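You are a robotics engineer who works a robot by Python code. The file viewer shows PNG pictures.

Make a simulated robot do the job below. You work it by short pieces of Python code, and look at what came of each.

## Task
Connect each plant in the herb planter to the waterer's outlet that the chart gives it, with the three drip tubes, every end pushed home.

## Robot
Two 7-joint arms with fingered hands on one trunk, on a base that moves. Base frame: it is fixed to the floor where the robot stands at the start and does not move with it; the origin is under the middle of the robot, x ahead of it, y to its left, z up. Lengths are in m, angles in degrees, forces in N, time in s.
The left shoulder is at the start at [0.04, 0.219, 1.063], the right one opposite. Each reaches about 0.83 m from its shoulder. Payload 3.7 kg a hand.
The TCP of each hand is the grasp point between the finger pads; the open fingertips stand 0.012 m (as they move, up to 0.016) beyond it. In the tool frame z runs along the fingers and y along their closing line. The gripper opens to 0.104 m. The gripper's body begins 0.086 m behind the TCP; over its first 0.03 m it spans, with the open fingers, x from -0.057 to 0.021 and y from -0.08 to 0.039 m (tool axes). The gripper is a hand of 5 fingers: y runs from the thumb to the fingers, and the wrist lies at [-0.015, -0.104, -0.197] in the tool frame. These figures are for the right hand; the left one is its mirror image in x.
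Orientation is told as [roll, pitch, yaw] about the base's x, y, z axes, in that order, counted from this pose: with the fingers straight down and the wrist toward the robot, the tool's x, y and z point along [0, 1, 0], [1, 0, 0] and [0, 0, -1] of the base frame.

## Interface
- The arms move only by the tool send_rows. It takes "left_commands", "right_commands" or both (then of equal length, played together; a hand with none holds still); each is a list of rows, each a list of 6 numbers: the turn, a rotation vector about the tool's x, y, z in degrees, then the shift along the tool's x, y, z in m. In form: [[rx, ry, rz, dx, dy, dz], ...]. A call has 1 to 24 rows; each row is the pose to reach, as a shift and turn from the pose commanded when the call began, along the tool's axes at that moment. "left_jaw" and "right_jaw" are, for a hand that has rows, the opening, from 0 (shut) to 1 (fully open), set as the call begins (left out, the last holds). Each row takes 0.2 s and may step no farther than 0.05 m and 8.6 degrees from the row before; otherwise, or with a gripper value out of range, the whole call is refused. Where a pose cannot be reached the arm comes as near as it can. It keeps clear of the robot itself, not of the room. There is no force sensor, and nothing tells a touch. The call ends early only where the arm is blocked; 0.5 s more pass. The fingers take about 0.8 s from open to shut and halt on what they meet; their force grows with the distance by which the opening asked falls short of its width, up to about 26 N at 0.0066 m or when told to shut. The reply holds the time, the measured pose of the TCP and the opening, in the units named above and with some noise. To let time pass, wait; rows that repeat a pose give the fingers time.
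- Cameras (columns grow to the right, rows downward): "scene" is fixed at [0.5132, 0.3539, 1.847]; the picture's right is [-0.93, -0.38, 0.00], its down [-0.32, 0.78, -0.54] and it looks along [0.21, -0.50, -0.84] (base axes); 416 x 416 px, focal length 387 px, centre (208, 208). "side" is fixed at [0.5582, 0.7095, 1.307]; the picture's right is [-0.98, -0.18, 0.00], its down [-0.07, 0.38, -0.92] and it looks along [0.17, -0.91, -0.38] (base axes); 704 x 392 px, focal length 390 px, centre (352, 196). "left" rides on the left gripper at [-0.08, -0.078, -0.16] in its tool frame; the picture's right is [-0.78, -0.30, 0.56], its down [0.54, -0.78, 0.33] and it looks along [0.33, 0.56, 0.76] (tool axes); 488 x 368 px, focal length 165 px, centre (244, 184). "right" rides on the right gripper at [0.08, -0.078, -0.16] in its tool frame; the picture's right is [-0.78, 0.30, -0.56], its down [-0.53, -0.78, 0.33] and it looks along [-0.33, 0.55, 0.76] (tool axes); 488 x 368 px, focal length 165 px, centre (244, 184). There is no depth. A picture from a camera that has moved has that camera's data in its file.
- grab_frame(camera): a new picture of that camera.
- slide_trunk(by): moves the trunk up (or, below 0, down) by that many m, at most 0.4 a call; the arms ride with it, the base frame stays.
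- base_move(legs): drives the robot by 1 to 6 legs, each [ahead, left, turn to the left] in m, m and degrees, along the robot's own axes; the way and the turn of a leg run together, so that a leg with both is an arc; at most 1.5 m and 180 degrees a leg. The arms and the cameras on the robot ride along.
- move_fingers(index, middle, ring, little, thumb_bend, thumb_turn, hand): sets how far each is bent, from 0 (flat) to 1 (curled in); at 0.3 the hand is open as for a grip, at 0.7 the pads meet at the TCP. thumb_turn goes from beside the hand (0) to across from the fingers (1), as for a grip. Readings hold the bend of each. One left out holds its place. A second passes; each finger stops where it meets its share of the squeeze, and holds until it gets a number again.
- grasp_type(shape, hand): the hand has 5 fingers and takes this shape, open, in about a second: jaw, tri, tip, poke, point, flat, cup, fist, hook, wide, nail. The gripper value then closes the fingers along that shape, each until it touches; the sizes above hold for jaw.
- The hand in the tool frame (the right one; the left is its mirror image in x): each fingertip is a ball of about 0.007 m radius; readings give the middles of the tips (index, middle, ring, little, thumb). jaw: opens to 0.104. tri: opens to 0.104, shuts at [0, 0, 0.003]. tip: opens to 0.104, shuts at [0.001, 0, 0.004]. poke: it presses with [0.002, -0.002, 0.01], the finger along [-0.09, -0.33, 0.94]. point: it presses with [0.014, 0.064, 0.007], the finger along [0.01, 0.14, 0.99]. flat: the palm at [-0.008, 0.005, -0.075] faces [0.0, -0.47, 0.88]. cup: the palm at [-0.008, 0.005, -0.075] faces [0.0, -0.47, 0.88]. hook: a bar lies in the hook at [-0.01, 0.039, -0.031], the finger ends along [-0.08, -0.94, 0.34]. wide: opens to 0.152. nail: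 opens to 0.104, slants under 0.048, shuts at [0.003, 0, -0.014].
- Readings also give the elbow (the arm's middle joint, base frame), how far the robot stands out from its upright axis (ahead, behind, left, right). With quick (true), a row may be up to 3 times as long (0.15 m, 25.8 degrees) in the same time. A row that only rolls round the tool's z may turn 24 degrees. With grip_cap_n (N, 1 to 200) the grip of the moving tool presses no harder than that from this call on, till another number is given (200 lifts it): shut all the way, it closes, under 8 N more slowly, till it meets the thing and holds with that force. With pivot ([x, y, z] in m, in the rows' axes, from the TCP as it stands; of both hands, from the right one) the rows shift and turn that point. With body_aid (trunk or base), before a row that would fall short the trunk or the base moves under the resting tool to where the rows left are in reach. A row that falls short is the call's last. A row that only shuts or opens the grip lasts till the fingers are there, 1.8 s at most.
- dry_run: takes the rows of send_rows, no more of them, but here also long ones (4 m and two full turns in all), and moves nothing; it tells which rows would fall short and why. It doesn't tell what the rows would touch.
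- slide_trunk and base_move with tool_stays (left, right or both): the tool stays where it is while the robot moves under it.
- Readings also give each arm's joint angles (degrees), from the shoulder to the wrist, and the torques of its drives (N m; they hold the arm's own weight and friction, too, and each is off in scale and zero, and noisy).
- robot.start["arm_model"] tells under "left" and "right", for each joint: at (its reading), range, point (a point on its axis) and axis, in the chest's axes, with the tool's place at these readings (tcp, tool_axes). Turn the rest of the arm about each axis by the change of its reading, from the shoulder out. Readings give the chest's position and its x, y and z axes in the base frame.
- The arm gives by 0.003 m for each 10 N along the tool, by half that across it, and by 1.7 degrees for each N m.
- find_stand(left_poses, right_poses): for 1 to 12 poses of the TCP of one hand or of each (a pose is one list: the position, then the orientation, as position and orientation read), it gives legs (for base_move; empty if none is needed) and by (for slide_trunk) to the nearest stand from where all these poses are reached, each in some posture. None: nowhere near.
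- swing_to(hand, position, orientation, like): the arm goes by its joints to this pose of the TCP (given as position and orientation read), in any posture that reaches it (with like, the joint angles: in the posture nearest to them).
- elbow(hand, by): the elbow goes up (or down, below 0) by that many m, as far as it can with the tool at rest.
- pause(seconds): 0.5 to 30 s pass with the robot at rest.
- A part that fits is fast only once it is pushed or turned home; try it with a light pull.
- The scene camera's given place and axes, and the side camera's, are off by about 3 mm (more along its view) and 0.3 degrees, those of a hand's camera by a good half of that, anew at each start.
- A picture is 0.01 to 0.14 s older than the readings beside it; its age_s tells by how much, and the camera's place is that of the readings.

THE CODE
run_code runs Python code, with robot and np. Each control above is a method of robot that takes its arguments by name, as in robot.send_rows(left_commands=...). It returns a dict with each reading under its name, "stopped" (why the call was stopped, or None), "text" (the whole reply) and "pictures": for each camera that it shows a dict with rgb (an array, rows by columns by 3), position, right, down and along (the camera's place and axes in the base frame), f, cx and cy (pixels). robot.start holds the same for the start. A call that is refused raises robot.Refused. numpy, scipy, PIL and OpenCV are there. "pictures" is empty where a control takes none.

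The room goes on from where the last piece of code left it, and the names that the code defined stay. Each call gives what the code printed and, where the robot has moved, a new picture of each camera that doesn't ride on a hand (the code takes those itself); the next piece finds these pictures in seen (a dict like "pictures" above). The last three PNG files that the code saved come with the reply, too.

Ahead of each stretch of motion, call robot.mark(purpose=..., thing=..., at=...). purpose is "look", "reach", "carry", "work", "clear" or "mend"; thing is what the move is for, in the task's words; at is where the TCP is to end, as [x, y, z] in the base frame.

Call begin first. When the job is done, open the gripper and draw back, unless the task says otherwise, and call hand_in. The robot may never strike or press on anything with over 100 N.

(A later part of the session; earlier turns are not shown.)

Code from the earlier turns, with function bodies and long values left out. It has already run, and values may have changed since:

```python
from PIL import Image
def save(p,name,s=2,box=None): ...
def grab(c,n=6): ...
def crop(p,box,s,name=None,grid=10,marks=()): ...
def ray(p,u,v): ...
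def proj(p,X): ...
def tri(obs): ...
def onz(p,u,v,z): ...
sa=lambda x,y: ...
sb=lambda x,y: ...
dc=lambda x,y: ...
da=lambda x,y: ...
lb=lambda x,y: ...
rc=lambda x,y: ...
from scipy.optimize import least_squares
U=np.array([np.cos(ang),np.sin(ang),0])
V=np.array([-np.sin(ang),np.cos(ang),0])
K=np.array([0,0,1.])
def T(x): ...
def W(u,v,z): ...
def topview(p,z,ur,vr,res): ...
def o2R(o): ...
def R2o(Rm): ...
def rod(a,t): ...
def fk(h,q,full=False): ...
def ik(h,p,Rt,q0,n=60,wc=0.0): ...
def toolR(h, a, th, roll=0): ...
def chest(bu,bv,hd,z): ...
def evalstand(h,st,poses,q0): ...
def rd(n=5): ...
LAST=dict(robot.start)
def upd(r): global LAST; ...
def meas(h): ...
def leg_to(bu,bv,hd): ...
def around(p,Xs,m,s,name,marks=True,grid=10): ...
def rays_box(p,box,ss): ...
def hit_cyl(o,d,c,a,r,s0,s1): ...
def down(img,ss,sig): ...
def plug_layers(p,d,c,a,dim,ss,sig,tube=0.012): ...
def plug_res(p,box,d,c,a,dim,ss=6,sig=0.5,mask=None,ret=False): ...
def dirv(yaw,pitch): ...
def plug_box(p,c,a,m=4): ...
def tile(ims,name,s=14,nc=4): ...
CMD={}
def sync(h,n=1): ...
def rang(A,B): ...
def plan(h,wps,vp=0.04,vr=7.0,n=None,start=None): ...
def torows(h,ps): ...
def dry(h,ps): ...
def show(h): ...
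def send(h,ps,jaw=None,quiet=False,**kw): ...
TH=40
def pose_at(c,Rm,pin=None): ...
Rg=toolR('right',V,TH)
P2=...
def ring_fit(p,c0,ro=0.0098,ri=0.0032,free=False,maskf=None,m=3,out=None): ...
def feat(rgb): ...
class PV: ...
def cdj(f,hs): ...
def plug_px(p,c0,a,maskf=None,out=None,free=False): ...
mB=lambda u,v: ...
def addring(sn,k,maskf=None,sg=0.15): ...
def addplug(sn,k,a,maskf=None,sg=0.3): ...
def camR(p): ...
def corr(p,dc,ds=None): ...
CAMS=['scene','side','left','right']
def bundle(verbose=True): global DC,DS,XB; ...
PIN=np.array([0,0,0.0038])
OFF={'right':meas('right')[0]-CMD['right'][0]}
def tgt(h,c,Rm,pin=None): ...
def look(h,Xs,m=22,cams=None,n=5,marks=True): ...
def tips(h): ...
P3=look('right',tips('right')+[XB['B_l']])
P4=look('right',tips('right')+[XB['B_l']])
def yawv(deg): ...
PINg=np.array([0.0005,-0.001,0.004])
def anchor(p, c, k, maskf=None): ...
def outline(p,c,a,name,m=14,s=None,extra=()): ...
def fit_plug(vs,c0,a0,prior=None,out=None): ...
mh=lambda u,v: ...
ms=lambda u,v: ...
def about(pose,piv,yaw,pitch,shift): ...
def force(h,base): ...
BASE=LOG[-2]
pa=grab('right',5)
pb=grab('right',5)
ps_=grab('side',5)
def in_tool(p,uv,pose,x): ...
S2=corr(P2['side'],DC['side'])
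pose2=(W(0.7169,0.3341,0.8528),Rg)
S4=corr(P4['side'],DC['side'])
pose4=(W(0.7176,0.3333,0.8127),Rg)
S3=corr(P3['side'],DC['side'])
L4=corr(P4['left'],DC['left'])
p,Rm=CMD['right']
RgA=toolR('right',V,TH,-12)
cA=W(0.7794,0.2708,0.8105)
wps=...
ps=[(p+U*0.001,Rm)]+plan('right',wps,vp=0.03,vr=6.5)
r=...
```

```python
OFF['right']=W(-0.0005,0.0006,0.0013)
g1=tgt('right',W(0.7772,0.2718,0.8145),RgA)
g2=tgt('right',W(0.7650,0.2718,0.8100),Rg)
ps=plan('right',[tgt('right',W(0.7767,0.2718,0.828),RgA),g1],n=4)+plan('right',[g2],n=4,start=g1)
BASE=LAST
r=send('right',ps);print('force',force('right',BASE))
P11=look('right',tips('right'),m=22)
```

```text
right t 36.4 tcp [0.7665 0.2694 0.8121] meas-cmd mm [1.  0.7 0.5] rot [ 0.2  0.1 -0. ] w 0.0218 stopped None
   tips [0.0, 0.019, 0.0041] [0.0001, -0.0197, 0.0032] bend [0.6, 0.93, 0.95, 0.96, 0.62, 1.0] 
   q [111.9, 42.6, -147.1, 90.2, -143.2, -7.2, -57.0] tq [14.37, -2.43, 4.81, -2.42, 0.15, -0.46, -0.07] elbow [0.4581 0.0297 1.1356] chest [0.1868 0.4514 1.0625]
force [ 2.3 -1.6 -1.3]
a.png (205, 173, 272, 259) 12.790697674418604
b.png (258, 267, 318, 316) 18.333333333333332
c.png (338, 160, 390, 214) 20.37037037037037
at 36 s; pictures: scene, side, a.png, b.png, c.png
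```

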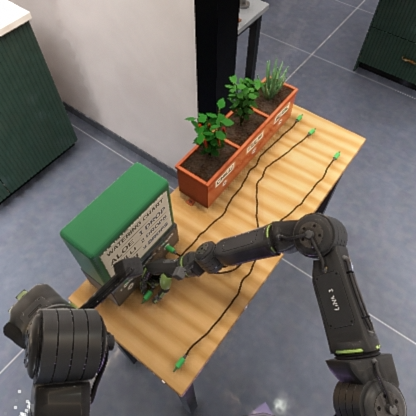

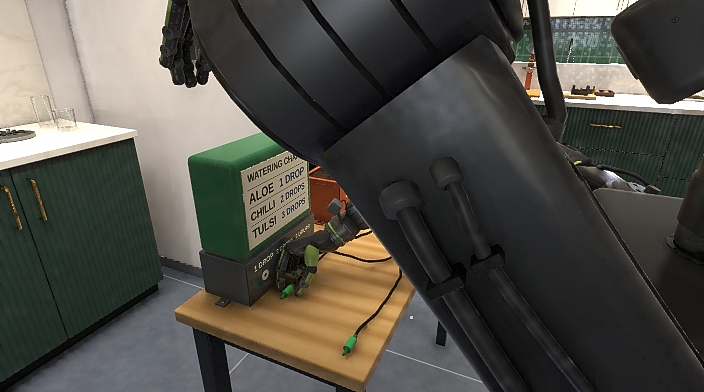

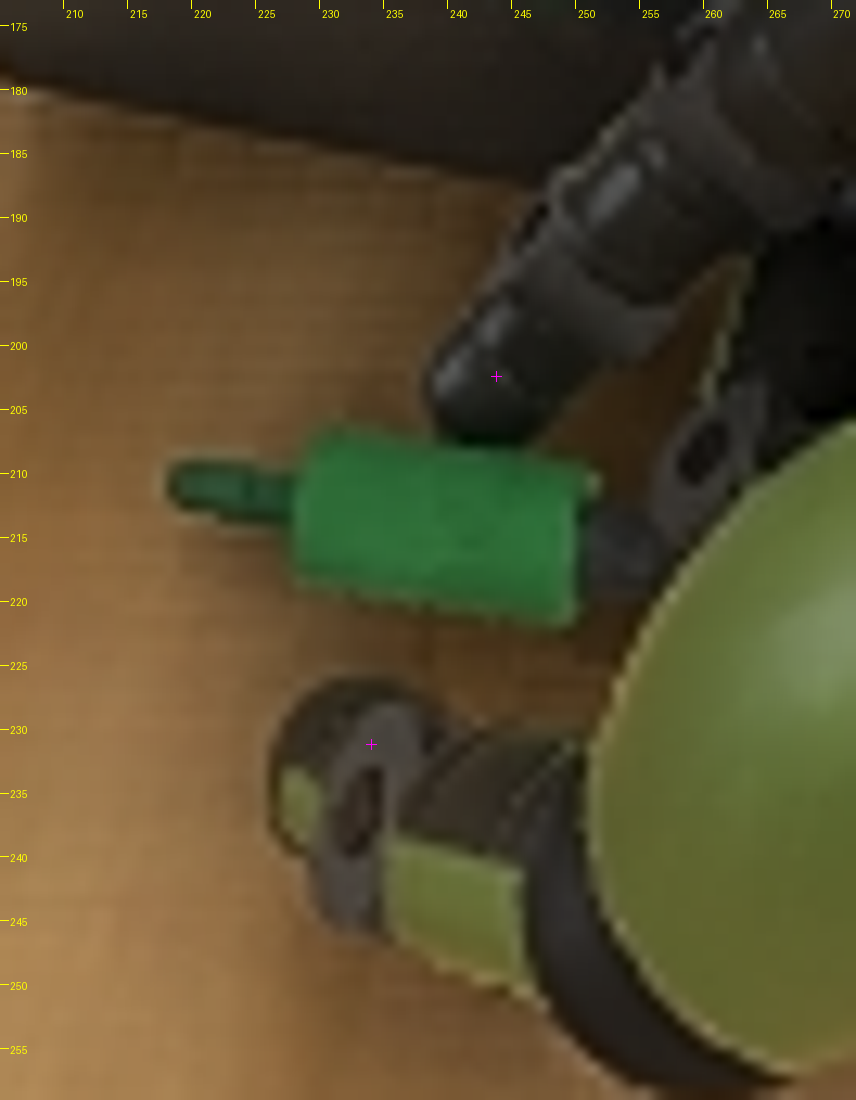

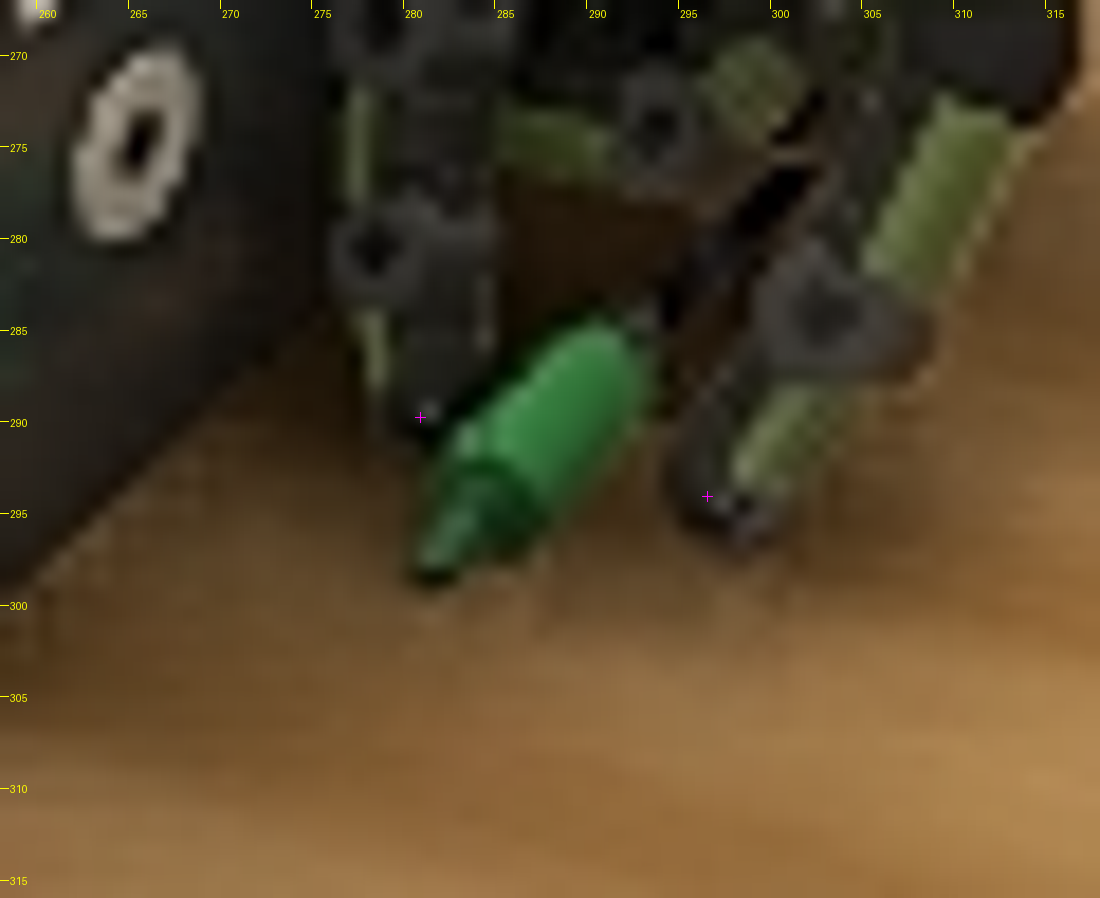

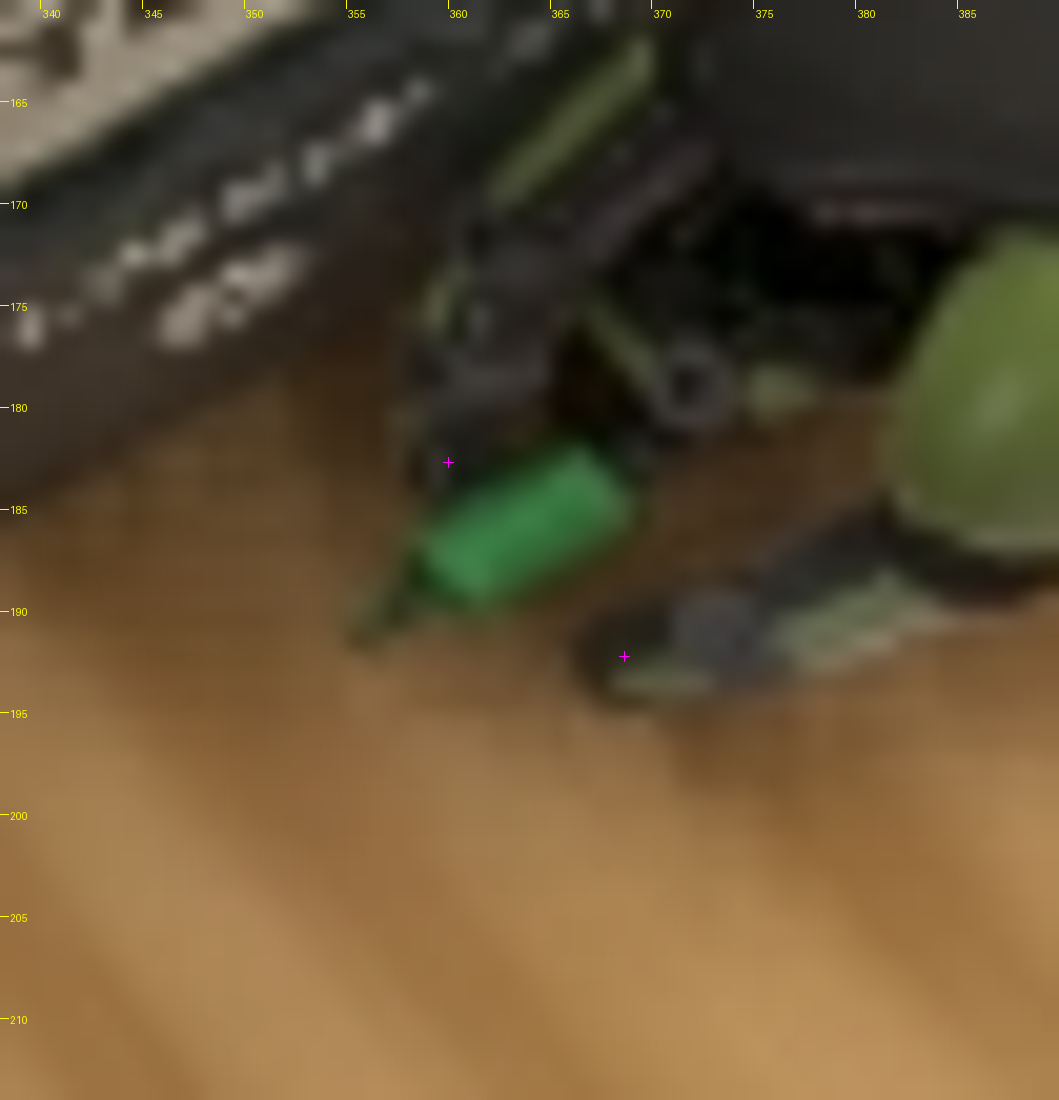

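```python
p,Rm=CMD['right']
g=about(CMD['right'],p+Rm@PIN,4,0,W(0.001,-0.0025,-0.0008))
r=send('right',[g],quiet=True)
r=send('right',[g],jaw=0,grip_cap_n=20)
P12=look('right',tips('right'),m=22,cams=['right','side'])
port=XB['w2']
p,Rm=CMD['right']
Rins=toolR('right',yawv(-2),TH-2)
wps=[(p+W(-0.012,-0.004,0.025),Rm),tgt('right',W(0.742,0.245,0.860),toolR('right',yawv(48),TH),PINg),tgt('right',W(0.752,0.216,0.853),toolR('right',yawv(5),TH-2),PINg),tgt('right',port-U*0.036,Rins,PINg)]
ps=plan('right',wps,vp=0.03,vr=6.5)
r=dry('right',ps)
def simik(h,ps,wc=0.0):
    q=np.array(LAST[h+'_joint angles']);c=np.array(LAST['chest position']);Rc=np.array(LAST['chest axes']).T
    for p,Rm in ps:
        q,e,mg=ik(h,Rc.T@(p-c),Rc.T@Rm,q,20,wc);print(np.round(q),round(e,4),T(Rc@fk(h,q,True)[2][3]+c))
simik('right',ps,0.05)
```

```text
right t 38.4 tcp [0.7668 0.2671 0.812 ] meas-cmd mm [0.1 0.9 1.2] rot [-0.1  -0.01 -0.  ] w 0.0084 stopped None
   tips [0.0016, 0.0099, 0.0034] [0.0006, -0.0135, 0.0025] bend [0.67, 0.96, 0.98, 0.99, 0.66, 1.0] 
   q [111.1, 42.7, -145.9, 86.9, -159.6, -12.2, -43.5] tq [14.3, -1.87, 5.18, -2.61, 0.15, -0.09, -0.03] elbow [0.4585 0.0267 1.129 ] chest [0.1866 0.4512 1.0597]
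a.png (207, 178, 269, 253) 14.666666666666666
b.png (262, 268, 316, 314) 20.37037037037037
18 rows; right hand would fall short: row 2, 3, 4, 5 (row 2: joint 3, 5 at its end (1 is at the shoulder); short by 0.008 m and 1.0 degrees; another posture of the arm reaches the last pose; with body_aid the robot looks for a place from which the rows are in reach)
right fingertips at the last pose, as now bent (base frame): [[0.8, -0.003, 0.848], [0.763, 0.022, 0.886], [0.747, 0.031, 0.882], [0.736, 0.035, 0.88], [0.806, 0.019, 0.849]]
[ 114.   43. -147.   88. -156.  -13.  -46.] 0.0163 [0.4528 0.0266 1.1414]
[ 118.   44. -147.   91. -161.  -13.  -41.] 0.0328 [0.4424 0.0207 1.1536]
[ 120.   46. -147.   94. -161.  -10.  -39.] 0.0443 [0.4347 0.0162 1.1605]
[ 123.   47. -147.   99. -153.   -3.  -44.] 0.0607 [0.4261 0.0123 1.1692]
[ 122.   50. -147.  104. -137.    7.  -59.] 0.0085 [ 0.4153 -0.002   1.1577]
[ 111.   59. -129.  109. -134.   25.  -65.] 0.0 [ 0.3985 -0.0277  1.113 ]
[ 101.   61. -116.  113. -140.   39.  -59.] 0.0 [ 0.3943 -0.0345  1.0848]
[  95.   61. -108.  116. -145.   50.  -51.] 0.0 [ 0.3986 -0.0326  1.0705]
[  92.   59. -104.  118. -147.   60.  -45.] 0.0 [ 0.4064 -0.0276  1.0617]
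[  90.   57. -101.  118. -149.   68.  -40.] 0.0 [ 0.4154 -0.0211  1.0562]
[  89.   55. -100.  118. -149.   75.  -36.] 0.0 [ 0.4263 -0.0127  1.0537]
[  89.   52. -100.  117. -148.   82.  -31.] 0.0 [ 0.4383 -0.0025  1.0541]
[  90.   49. -101.  116. -146.   87.  -26.] 0.0 [0.4508 0.0093 1.0572]
[  92.   46. -103.  114. -143.   92.  -21.] 0.0 [0.4633 0.0225 1.0627]
[  93.   42. -105.  111. -140.   96.  -15.] 0.0 [0.4753 0.037  1.0698]
[  95.   38. -108.  107. -136.   99.  -10.] 0.0 [0.4867 0.053  1.0776]
[  96.   34. -110.  101. -132.   98.   -7.] 0.0 [0.4981 0.0712 1.0839]
[  98.   33. -113.   98. -130.   97.   -6.] 0.0 [0.5023 0.0796 1.0903]
at 38 s; pictures: scene, side, a.png, b.png
```

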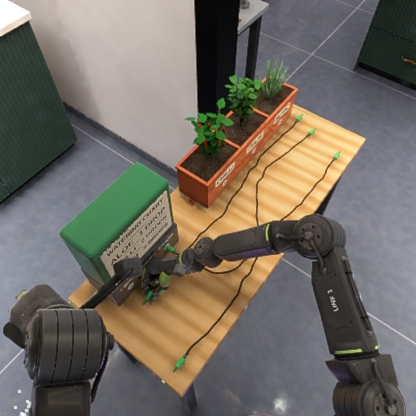

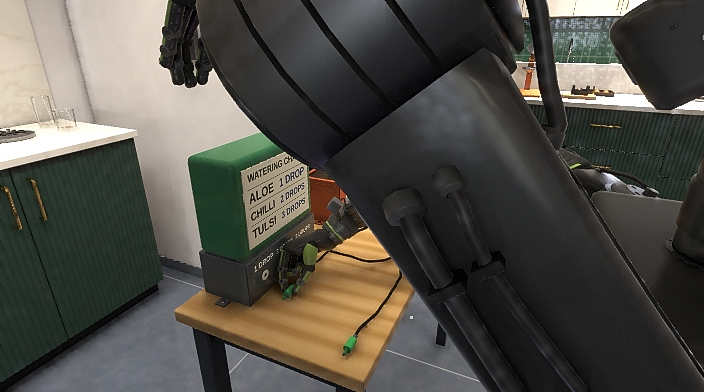

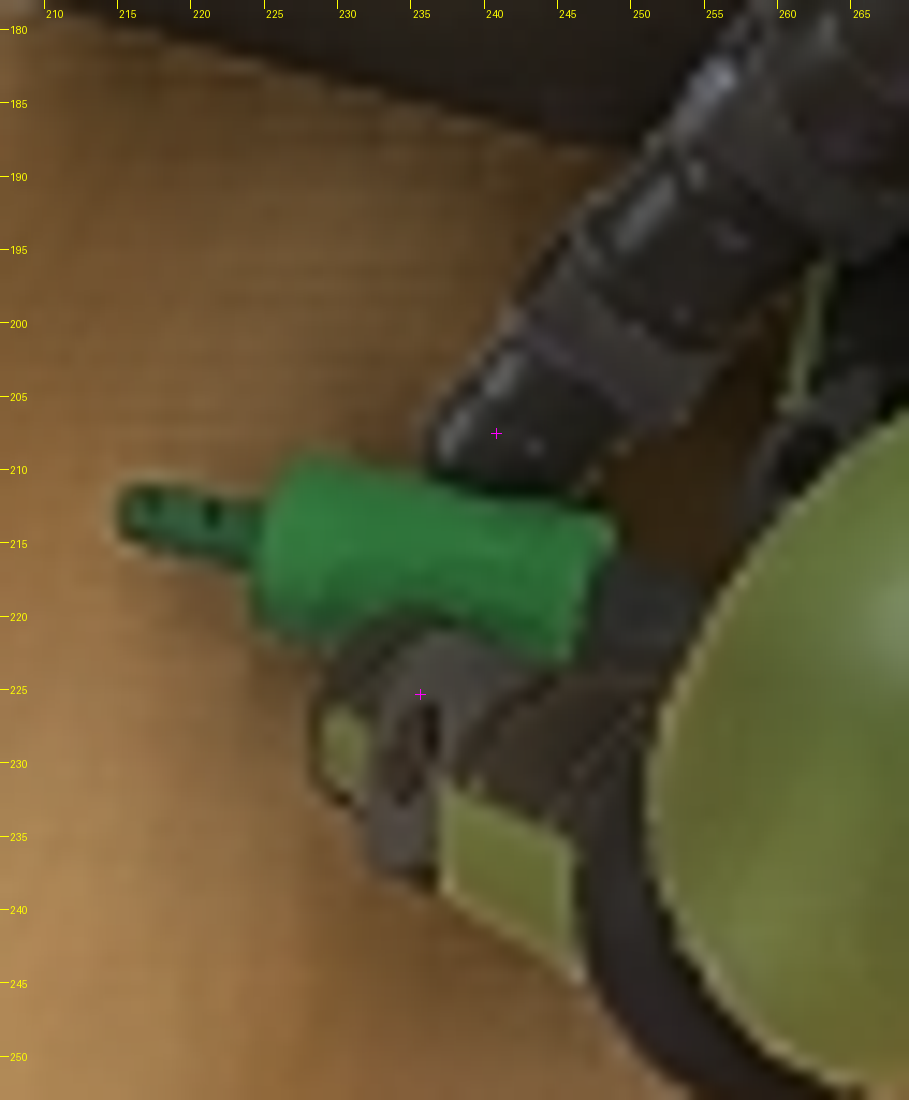

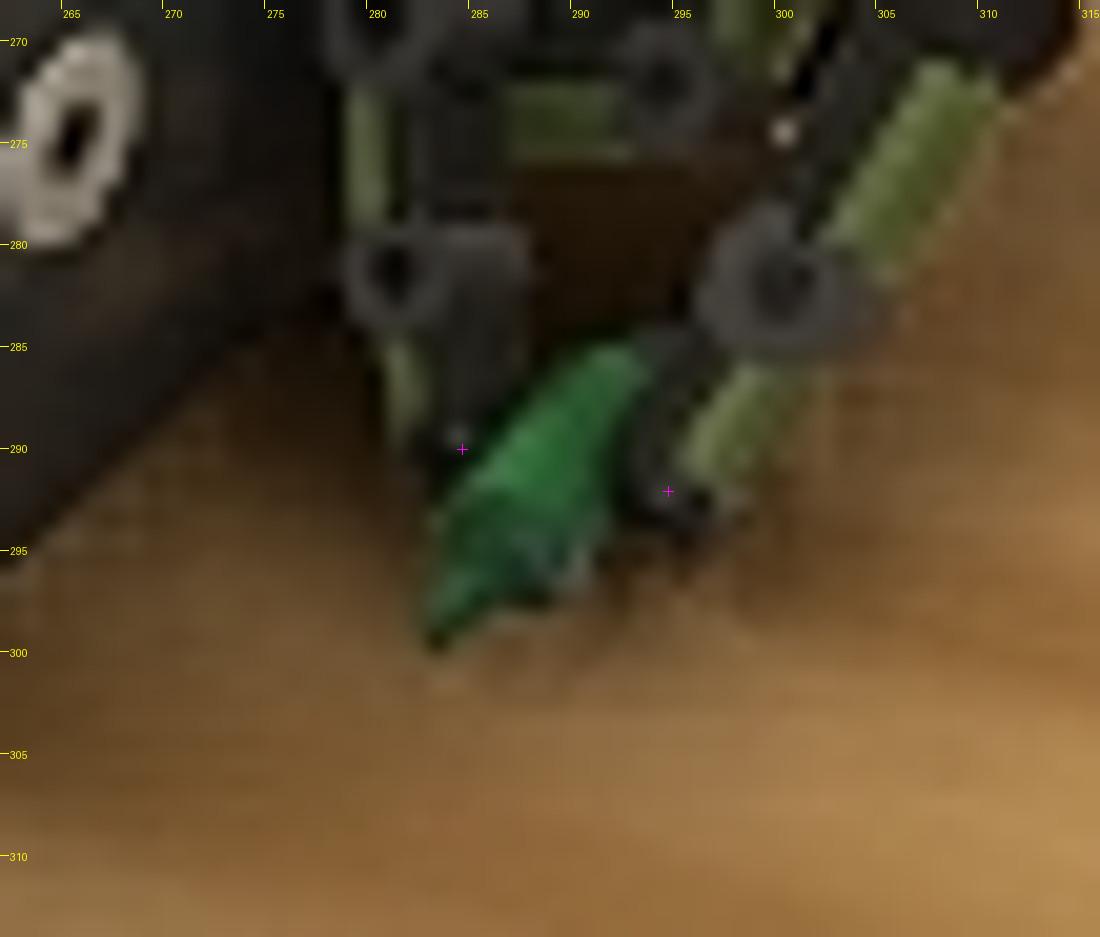

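```python
ok=False
for y1,rl in ((76,0),(76,-4),(70,-4)):
    wps=[tgt('right',W(0.757,0.266,0.830),toolR('right',yawv(y1),TH,rl),PINg),tgt('right',W(0.745,0.245,0.855),toolR('right',yawv(42),TH),PINg),tgt('right',W(0.754,0.216,0.852),toolR('right',yawv(5),TH-2),PINg),tgt('right',port-U*0.036,Rins,PINg)]
    ps=plan('right',wps,vp=0.03,vr=6.5)
    r=dry('right',ps)
    if 'every row is in reach' in r['text']: ok=True;break
if ok:
    robot.mark(purpose='carry',thing='rear drip tube end to the 2 drops outlet',at=wps[-1][0].round(3).tolist())
    r=send('right',ps)
    P13=look('right',[port,port-U*0.05],m=12,cams=['right','side'],n=8,marks=False)
```

```text
17 rows; every row is in reach
right fingertips at the last pose, as now bent (base frame): [[0.8, -0.003, 0.848], [0.763, 0.022, 0.886], [0.747, 0.031, 0.882], [0.736, 0.035, 0.88], [0.806, 0.019, 0.849]]
right t 42.3 tcp [0.7714 0.2113 0.8511] meas-cmd mm [-0.4  0.6  1. ] rot [-0.01 -0.3  -0.2 ] w 0.0001 stopped None
   tips [0.0028, 0.0036, 0.0039] [-0.0008, -0.0029, 0.0022] bend [0.7, 0.95, 0.97, 0.98, 0.7, 1.0] 
   q [97.2, 32.7, -111.8, 98.8, -131.0, 98.0, -5.7] tq [15.33, 0.13, 5.35, -0.63, -0.76, 0.34, 0.0] elbow [0.5021 0.0775 1.0892] chest [0.1853 0.4515 1.0622]
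a.png (193, 195, 264, 235) 15.492957746478874
b.png (273, 245, 317, 274) 25.0
at 42 s; pictures: scene, side, a.png, b.png
```

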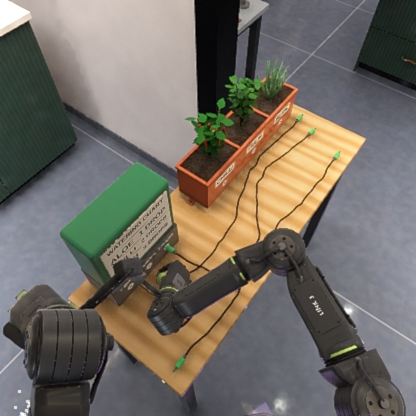

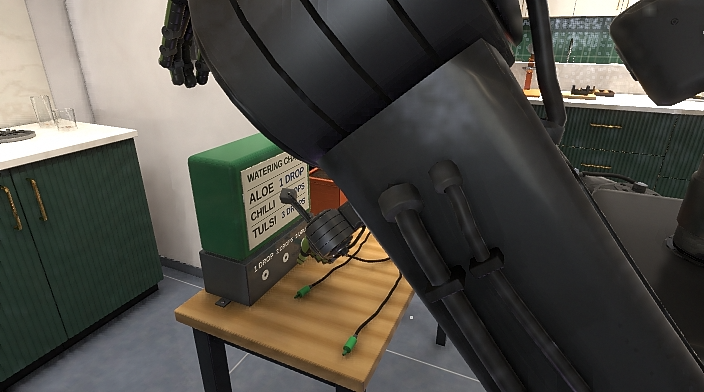

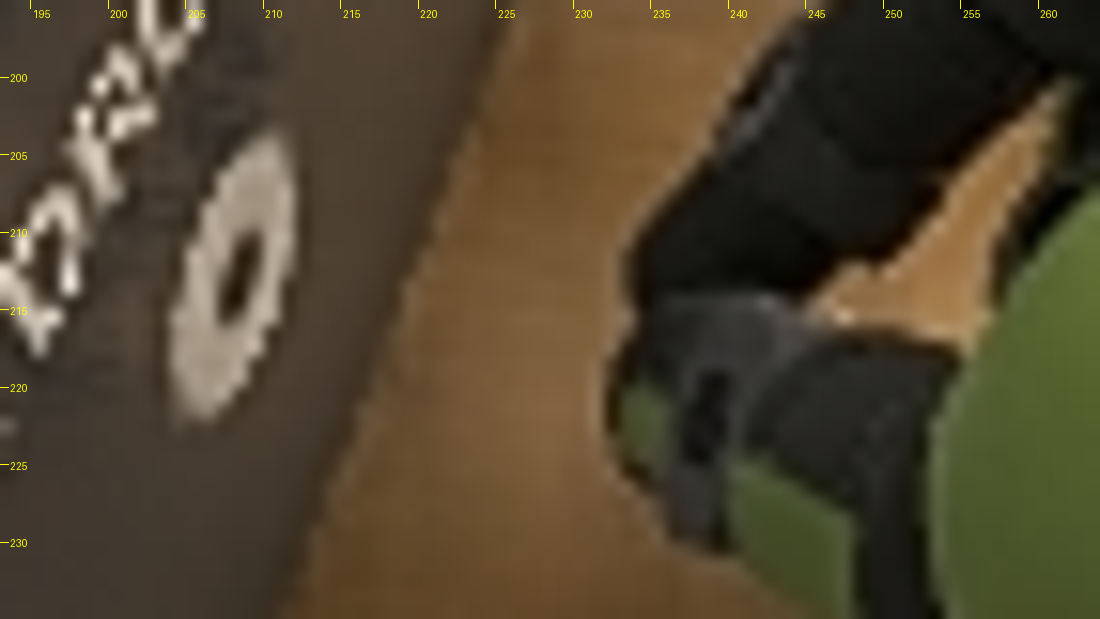

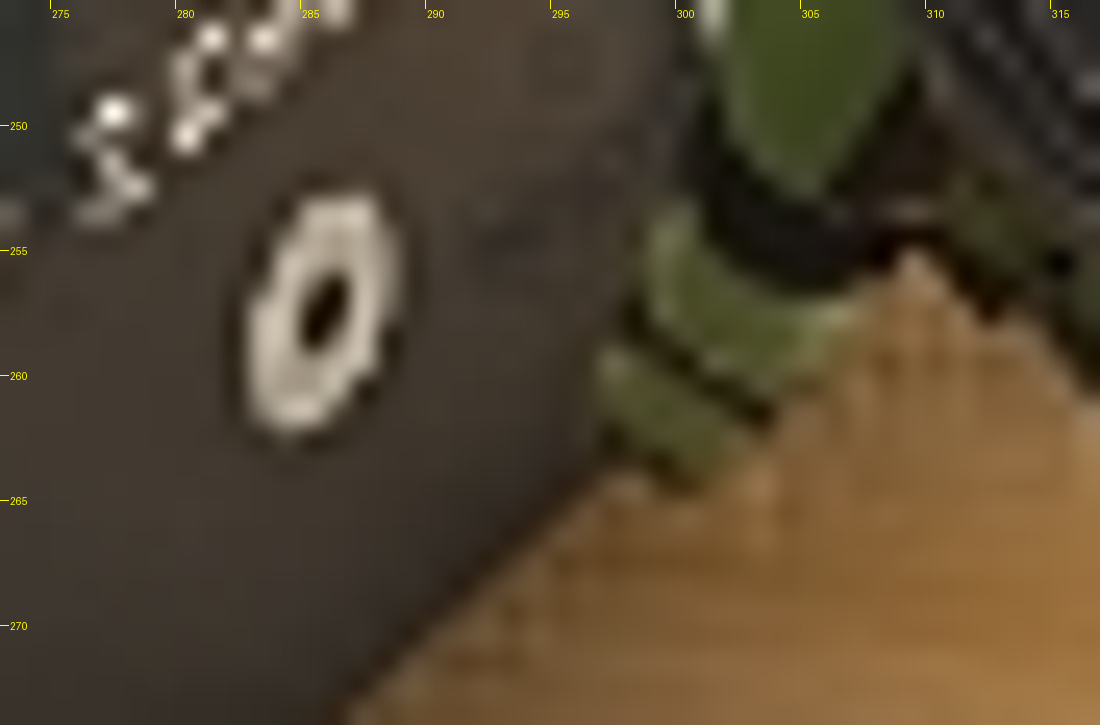

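```python
P14={c:grab(c,6) for c in CAMS}
C14={c:corr(P14[c],DC[c]) for c in CAMS}
c0=onz(C14['side'],303,292,0.8105);print(T(c0))
def find_plug(p,c0,yaw0,maskf=None,out=None,z=0.8105):
    # plug lying on the table: u, v, yaw
    pv=PV(p,c0,yawv(yaw0),maskf,m=6)
    un=lambda x:(c0+(U*x[0]+V*x[1])*1e-3,yawv(yaw0+x[2]));f=lambda x:pv.res(*un(x))
    best=min([np.array([a,b,y],float) for a in (-4,0,4) for b in (-4,0,4) for y in (-15,0,15)],key=lambda x:(f(x)**2).sum())
    so=least_squares(f,best,cdj(f,[.3,.3,1.]),max_nfev=15)
    if out is not None: out+=[pv.rgb,np.repeat(pv.res(*un(so.x),ret=True)[...,None],3,2)*2+20]
    return un(so.x)[0],yaw0+so.x[2],np.sqrt(np.mean(so.fun**2))
out=[]
c,y,e=find_plug(C14['side'],c0,80,out=out);print(T(c),y,e)
around(C14['side'],[c,XB['w2']],40,None,'a.png');around(C14['right'],[c,XB['w2']],50,None,'b.png');around(C14['left'],[c,XB['w2']],40,None,'c.png')
```

```text
[0.7379 0.2607 0.8105]
[0.7383 0.2587 0.8105] 77.38008532417203 1.9539272249725155
a.png (245, 217, 343, 331) 9.649122807017545
b.png (158, 160, 307, 324) 6.7073170731707314
c.png (334, 121, 415, 232) 9.90990990990991
at 42 s; pictures: a.png, b.png, c.png
```

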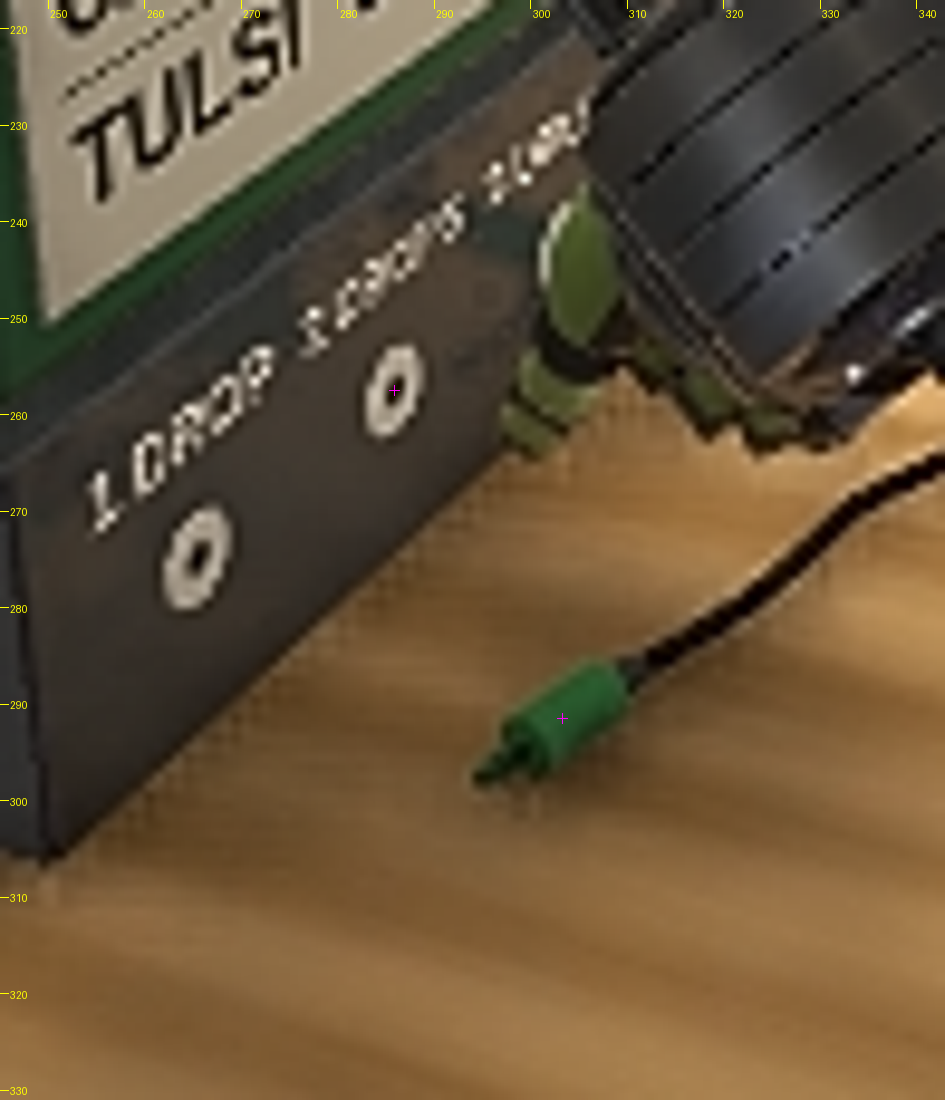

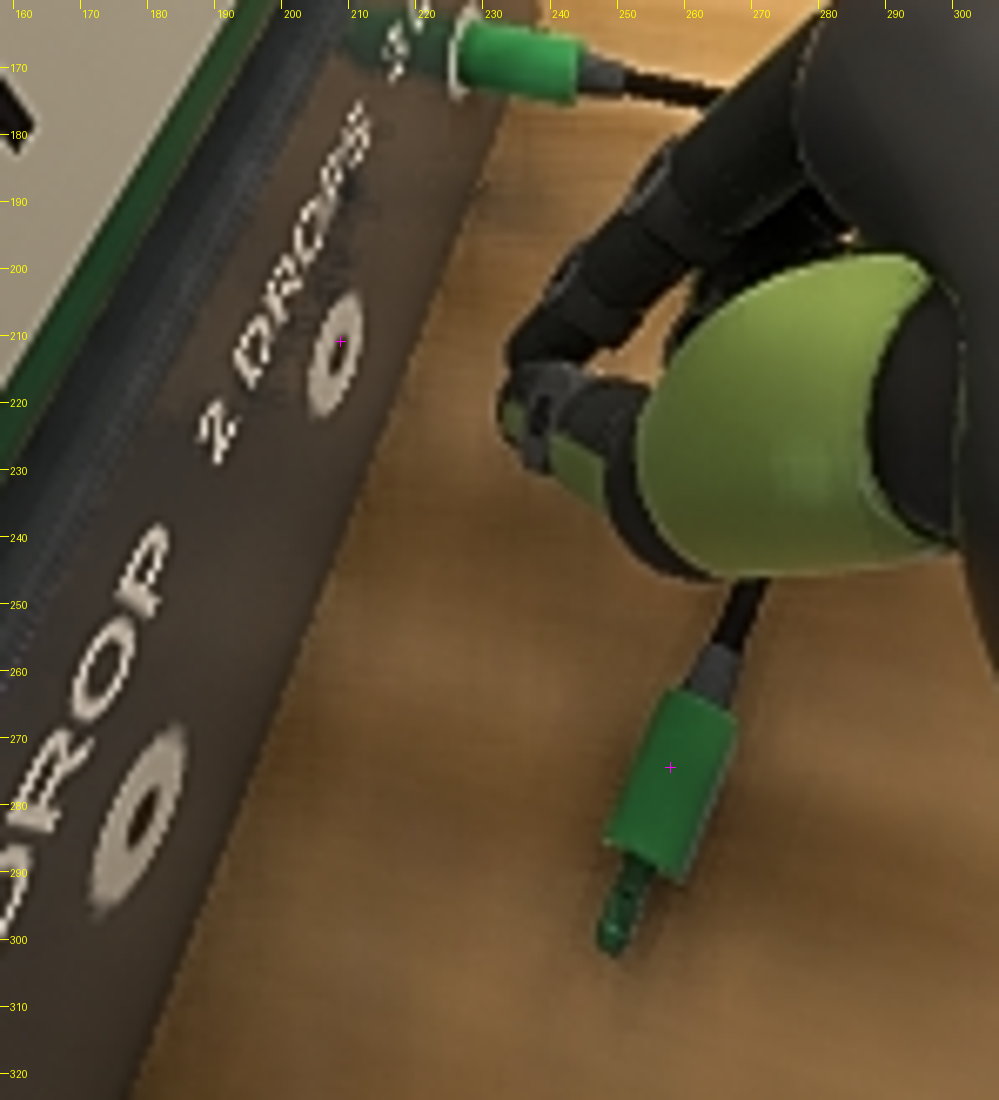

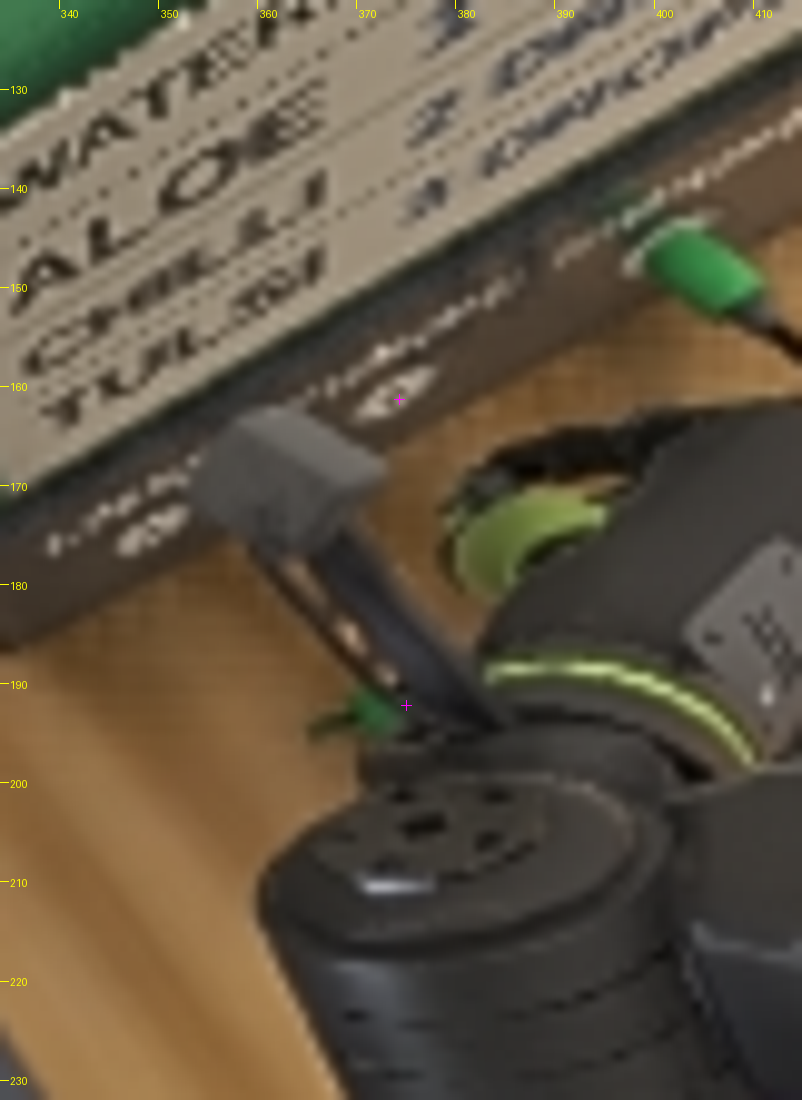

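```python
ch=anchor(P14['right'],'right','w2');c2,y2,e=find_plug(ch,c,y);print(T(c2),y2,e)
cA=(c+c2)/2;yA=(y+y2)/2;RA=toolR('right',yawv(yA),TH)
def grasp_pose(h,c,yaw,back=0.002,zc=0.8075):
    c=c-yawv(yaw)*back;c=np.array([c[0],c[1],zc]);return tgt(h,c,toolR(h,yawv(yaw),TH))
g=grasp_pose('right',cA,yA);print(T(g[0]))
wps=[tgt('right',W(0.752,0.228,0.866),toolR('right',yawv(30),TH)),(g[0]+K*0.034,toolR('right',yawv(yA-4),TH)),(g[0]+K*0.014,g[1]),g]
ps=plan('right',wps,vp=0.014,vr=6.5)
r=dry('right',ps)
if 'every row is in reach' in r['text']:
    robot.mark(purpose='mend',thing='rear drip tube end that slipped',at=g[0].round(3).tolist())
    r=send('right',ps,jaw=0.28)
    P15=look('right',tips('right'),m=22,cams=['right','side'])
```

```text
right ring px [206.61 212.42] shift mm [-2.2 -2.1  1. ] rms 25.3
[0.7352 0.2587 0.8105] 77.90597548278254 2.161006879734896
[0.7363 0.2538 0.8091]
16 rows; every row is in reach
right fingertips at the last pose, as now bent (base frame): [[0.781, 0.06, 0.808], [0.754, 0.025, 0.843], [0.744, 0.011, 0.839], [0.736, 0.001, 0.836], [0.773, 0.061, 0.807]]
right t 45.9 tcp [0.7356 0.2559 0.8121] meas-cmd mm [-0.7  2.1  3. ] rot [ 0.1  -0.02  0.16] w 0.0288 stopped None
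   tips [0.0001, 0.0209, 0.0036] [0.001, -0.0224, 0.0026] bend [0.58, 0.93, 0.95, 0.96, 0.59, 1.0] 
   q [98.7, 59.3, -122.3, 105.1, -137.2, 19.1, -71.5] tq [10.44, -1.41, 5.43, -0.45, -0.27, -0.27, -0.04] elbow [ 0.4038 -0.028   1.0795] chest [0.1845 0.4499 1.0625]
a.png (204, 172, 272, 262) 12.222222222222221
b.png (275, 266, 334, 317) 18.64406779661017
at 46 s; pictures: scene, side, a.png, b.png
```

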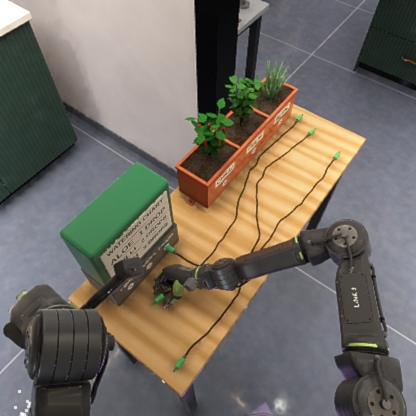

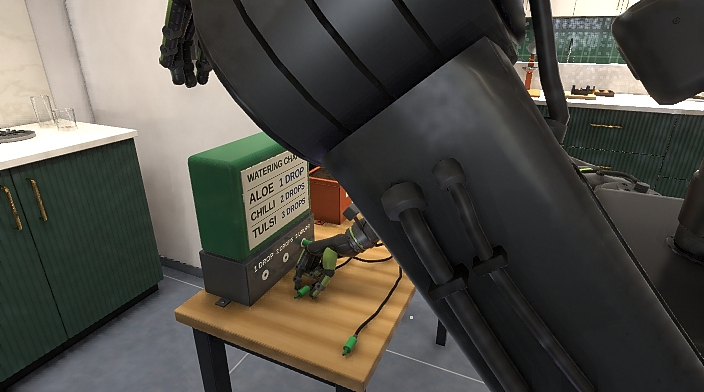

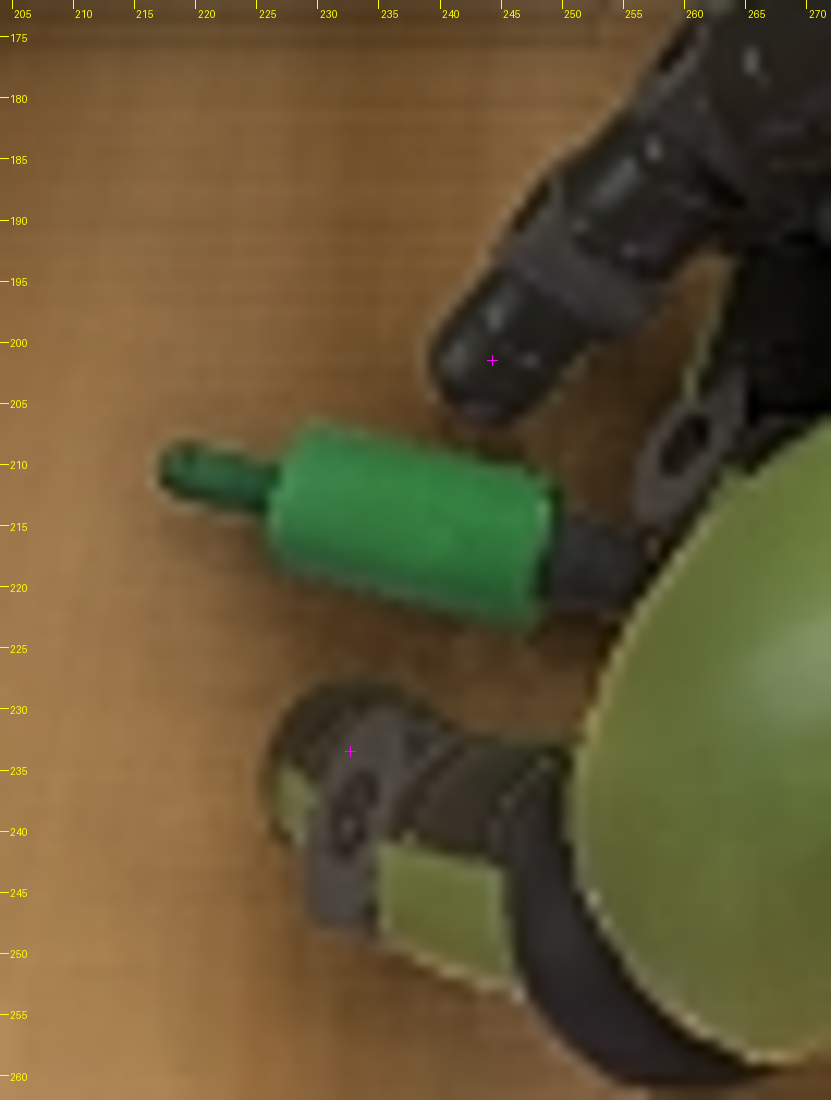

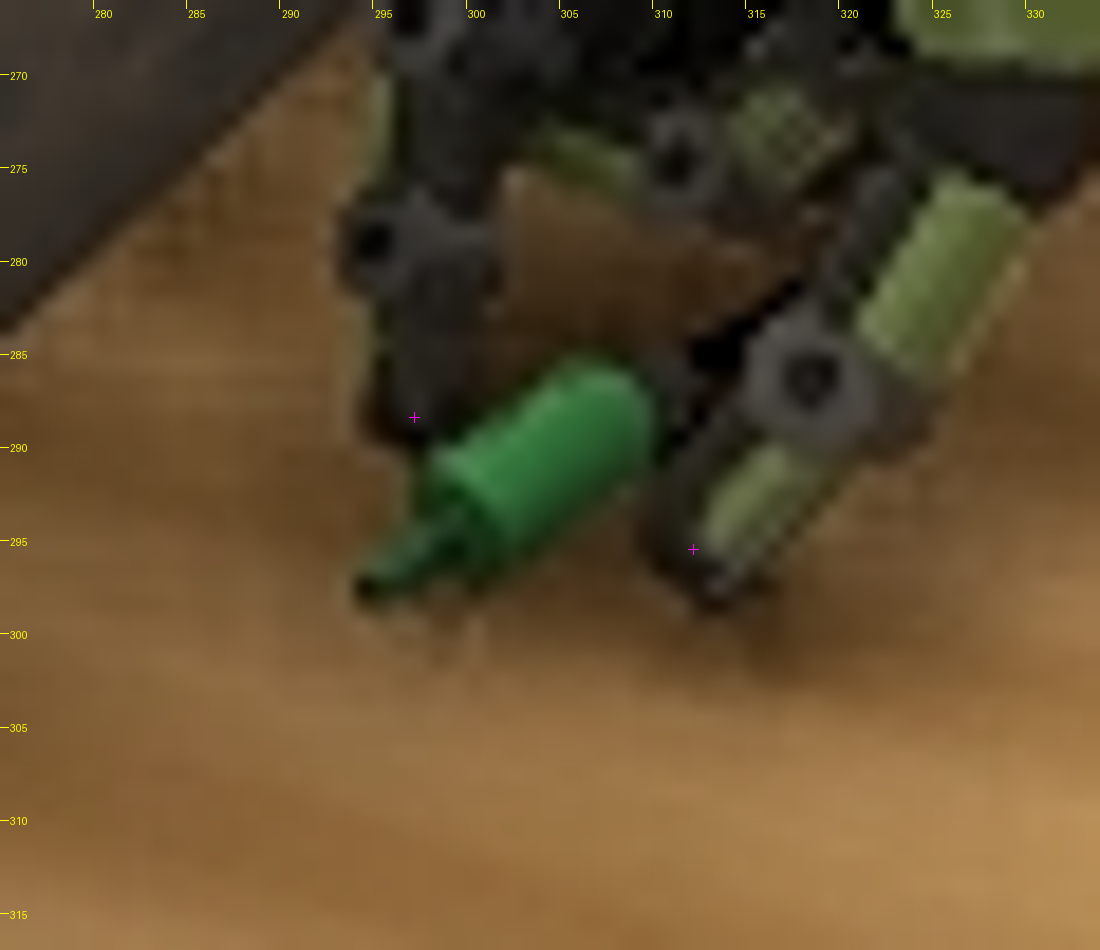

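```python
p,Rm=CMD['right']
g=(p+Rm[:,1]*0.0025-yawv(yA)*0.0008-K*0.0005,Rm)
r=send('right',[g,g],jaw=0,grip_cap_n=14)
pa=grab('right',4);sa_=grab('side',4)
robot.mark(purpose='carry',thing='rear drip tube end to the 2 drops outlet',at=(XB['w2']-U*0.038).round(3).tolist())
ps=[(g[0]+K*d,Rm) for d in (0.005,0.012,0.02,0.026)]
r=dry('right',ps)
r=send('right',ps)
pb=grab('right',4);sb_=grab('side',4)
def pair(ps_,box,s,name): Image.fromarray(np.vstack([np.array(crop(q,box,s,None,5)) for q in ps_])).save(name)
pair((pa,pb),(208,197,268,240),14,'a.png');pair((sa_,sb_),(280,265,335,303),15,'b.png')
```

```text
right t 46.7 tcp [0.7389 0.2534 0.812 ] meas-cmd mm [0.3 1.  3.4] rot [ 0.17 -0.14  0.16] w 0.0089 stopped None
   tips [0.0, 0.013, 0.0052] [0.0005, -0.015, 0.0036] bend [0.64, 0.93, 0.95, 0.96, 0.65, 1.0] 
   q [99.1, 59.1, -122.8, 104.3, -136.5, 18.4, -72.1] tq [10.23, -0.92, 4.42, 0.31, -0.12, -0.08, -0.12] elbow [ 0.4029 -0.0274  1.0791] chest [0.1845 0.45   1.0624]
4 rows; every row is in reach
right fingertips at the last pose, as now bent (base frame): [[0.791, 0.053, 0.831], [0.757, 0.025, 0.865], [0.747, 0.011, 0.861], [0.74, 0.0, 0.859], [0.766, 0.066, 0.833]]
right t 47.9 tcp [0.7376 0.2528 0.8348] meas-cmd mm [-1.   0.4  0.2] rot [0.12 0.08 0.06] w 0.0088 stopped None
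   tips [0.0007, 0.0106, 0.0041] [0.0004, -0.0136, 0.0028] bend [0.66, 0.99, 1.0, 1.0, 0.65, 1.0] 
   q [105.2, 59.2, -126.1, 105.8, -129.6, 19.2, -76.3] tq [12.72, -2.34, 6.57, -0.5, -0.14, -0.69, -0.01] elbow [ 0.4006 -0.029   1.0962] chest [0.1849 0.4499 1.0624]
at 48 s; pictures: scene, side, a.png, b.png
```

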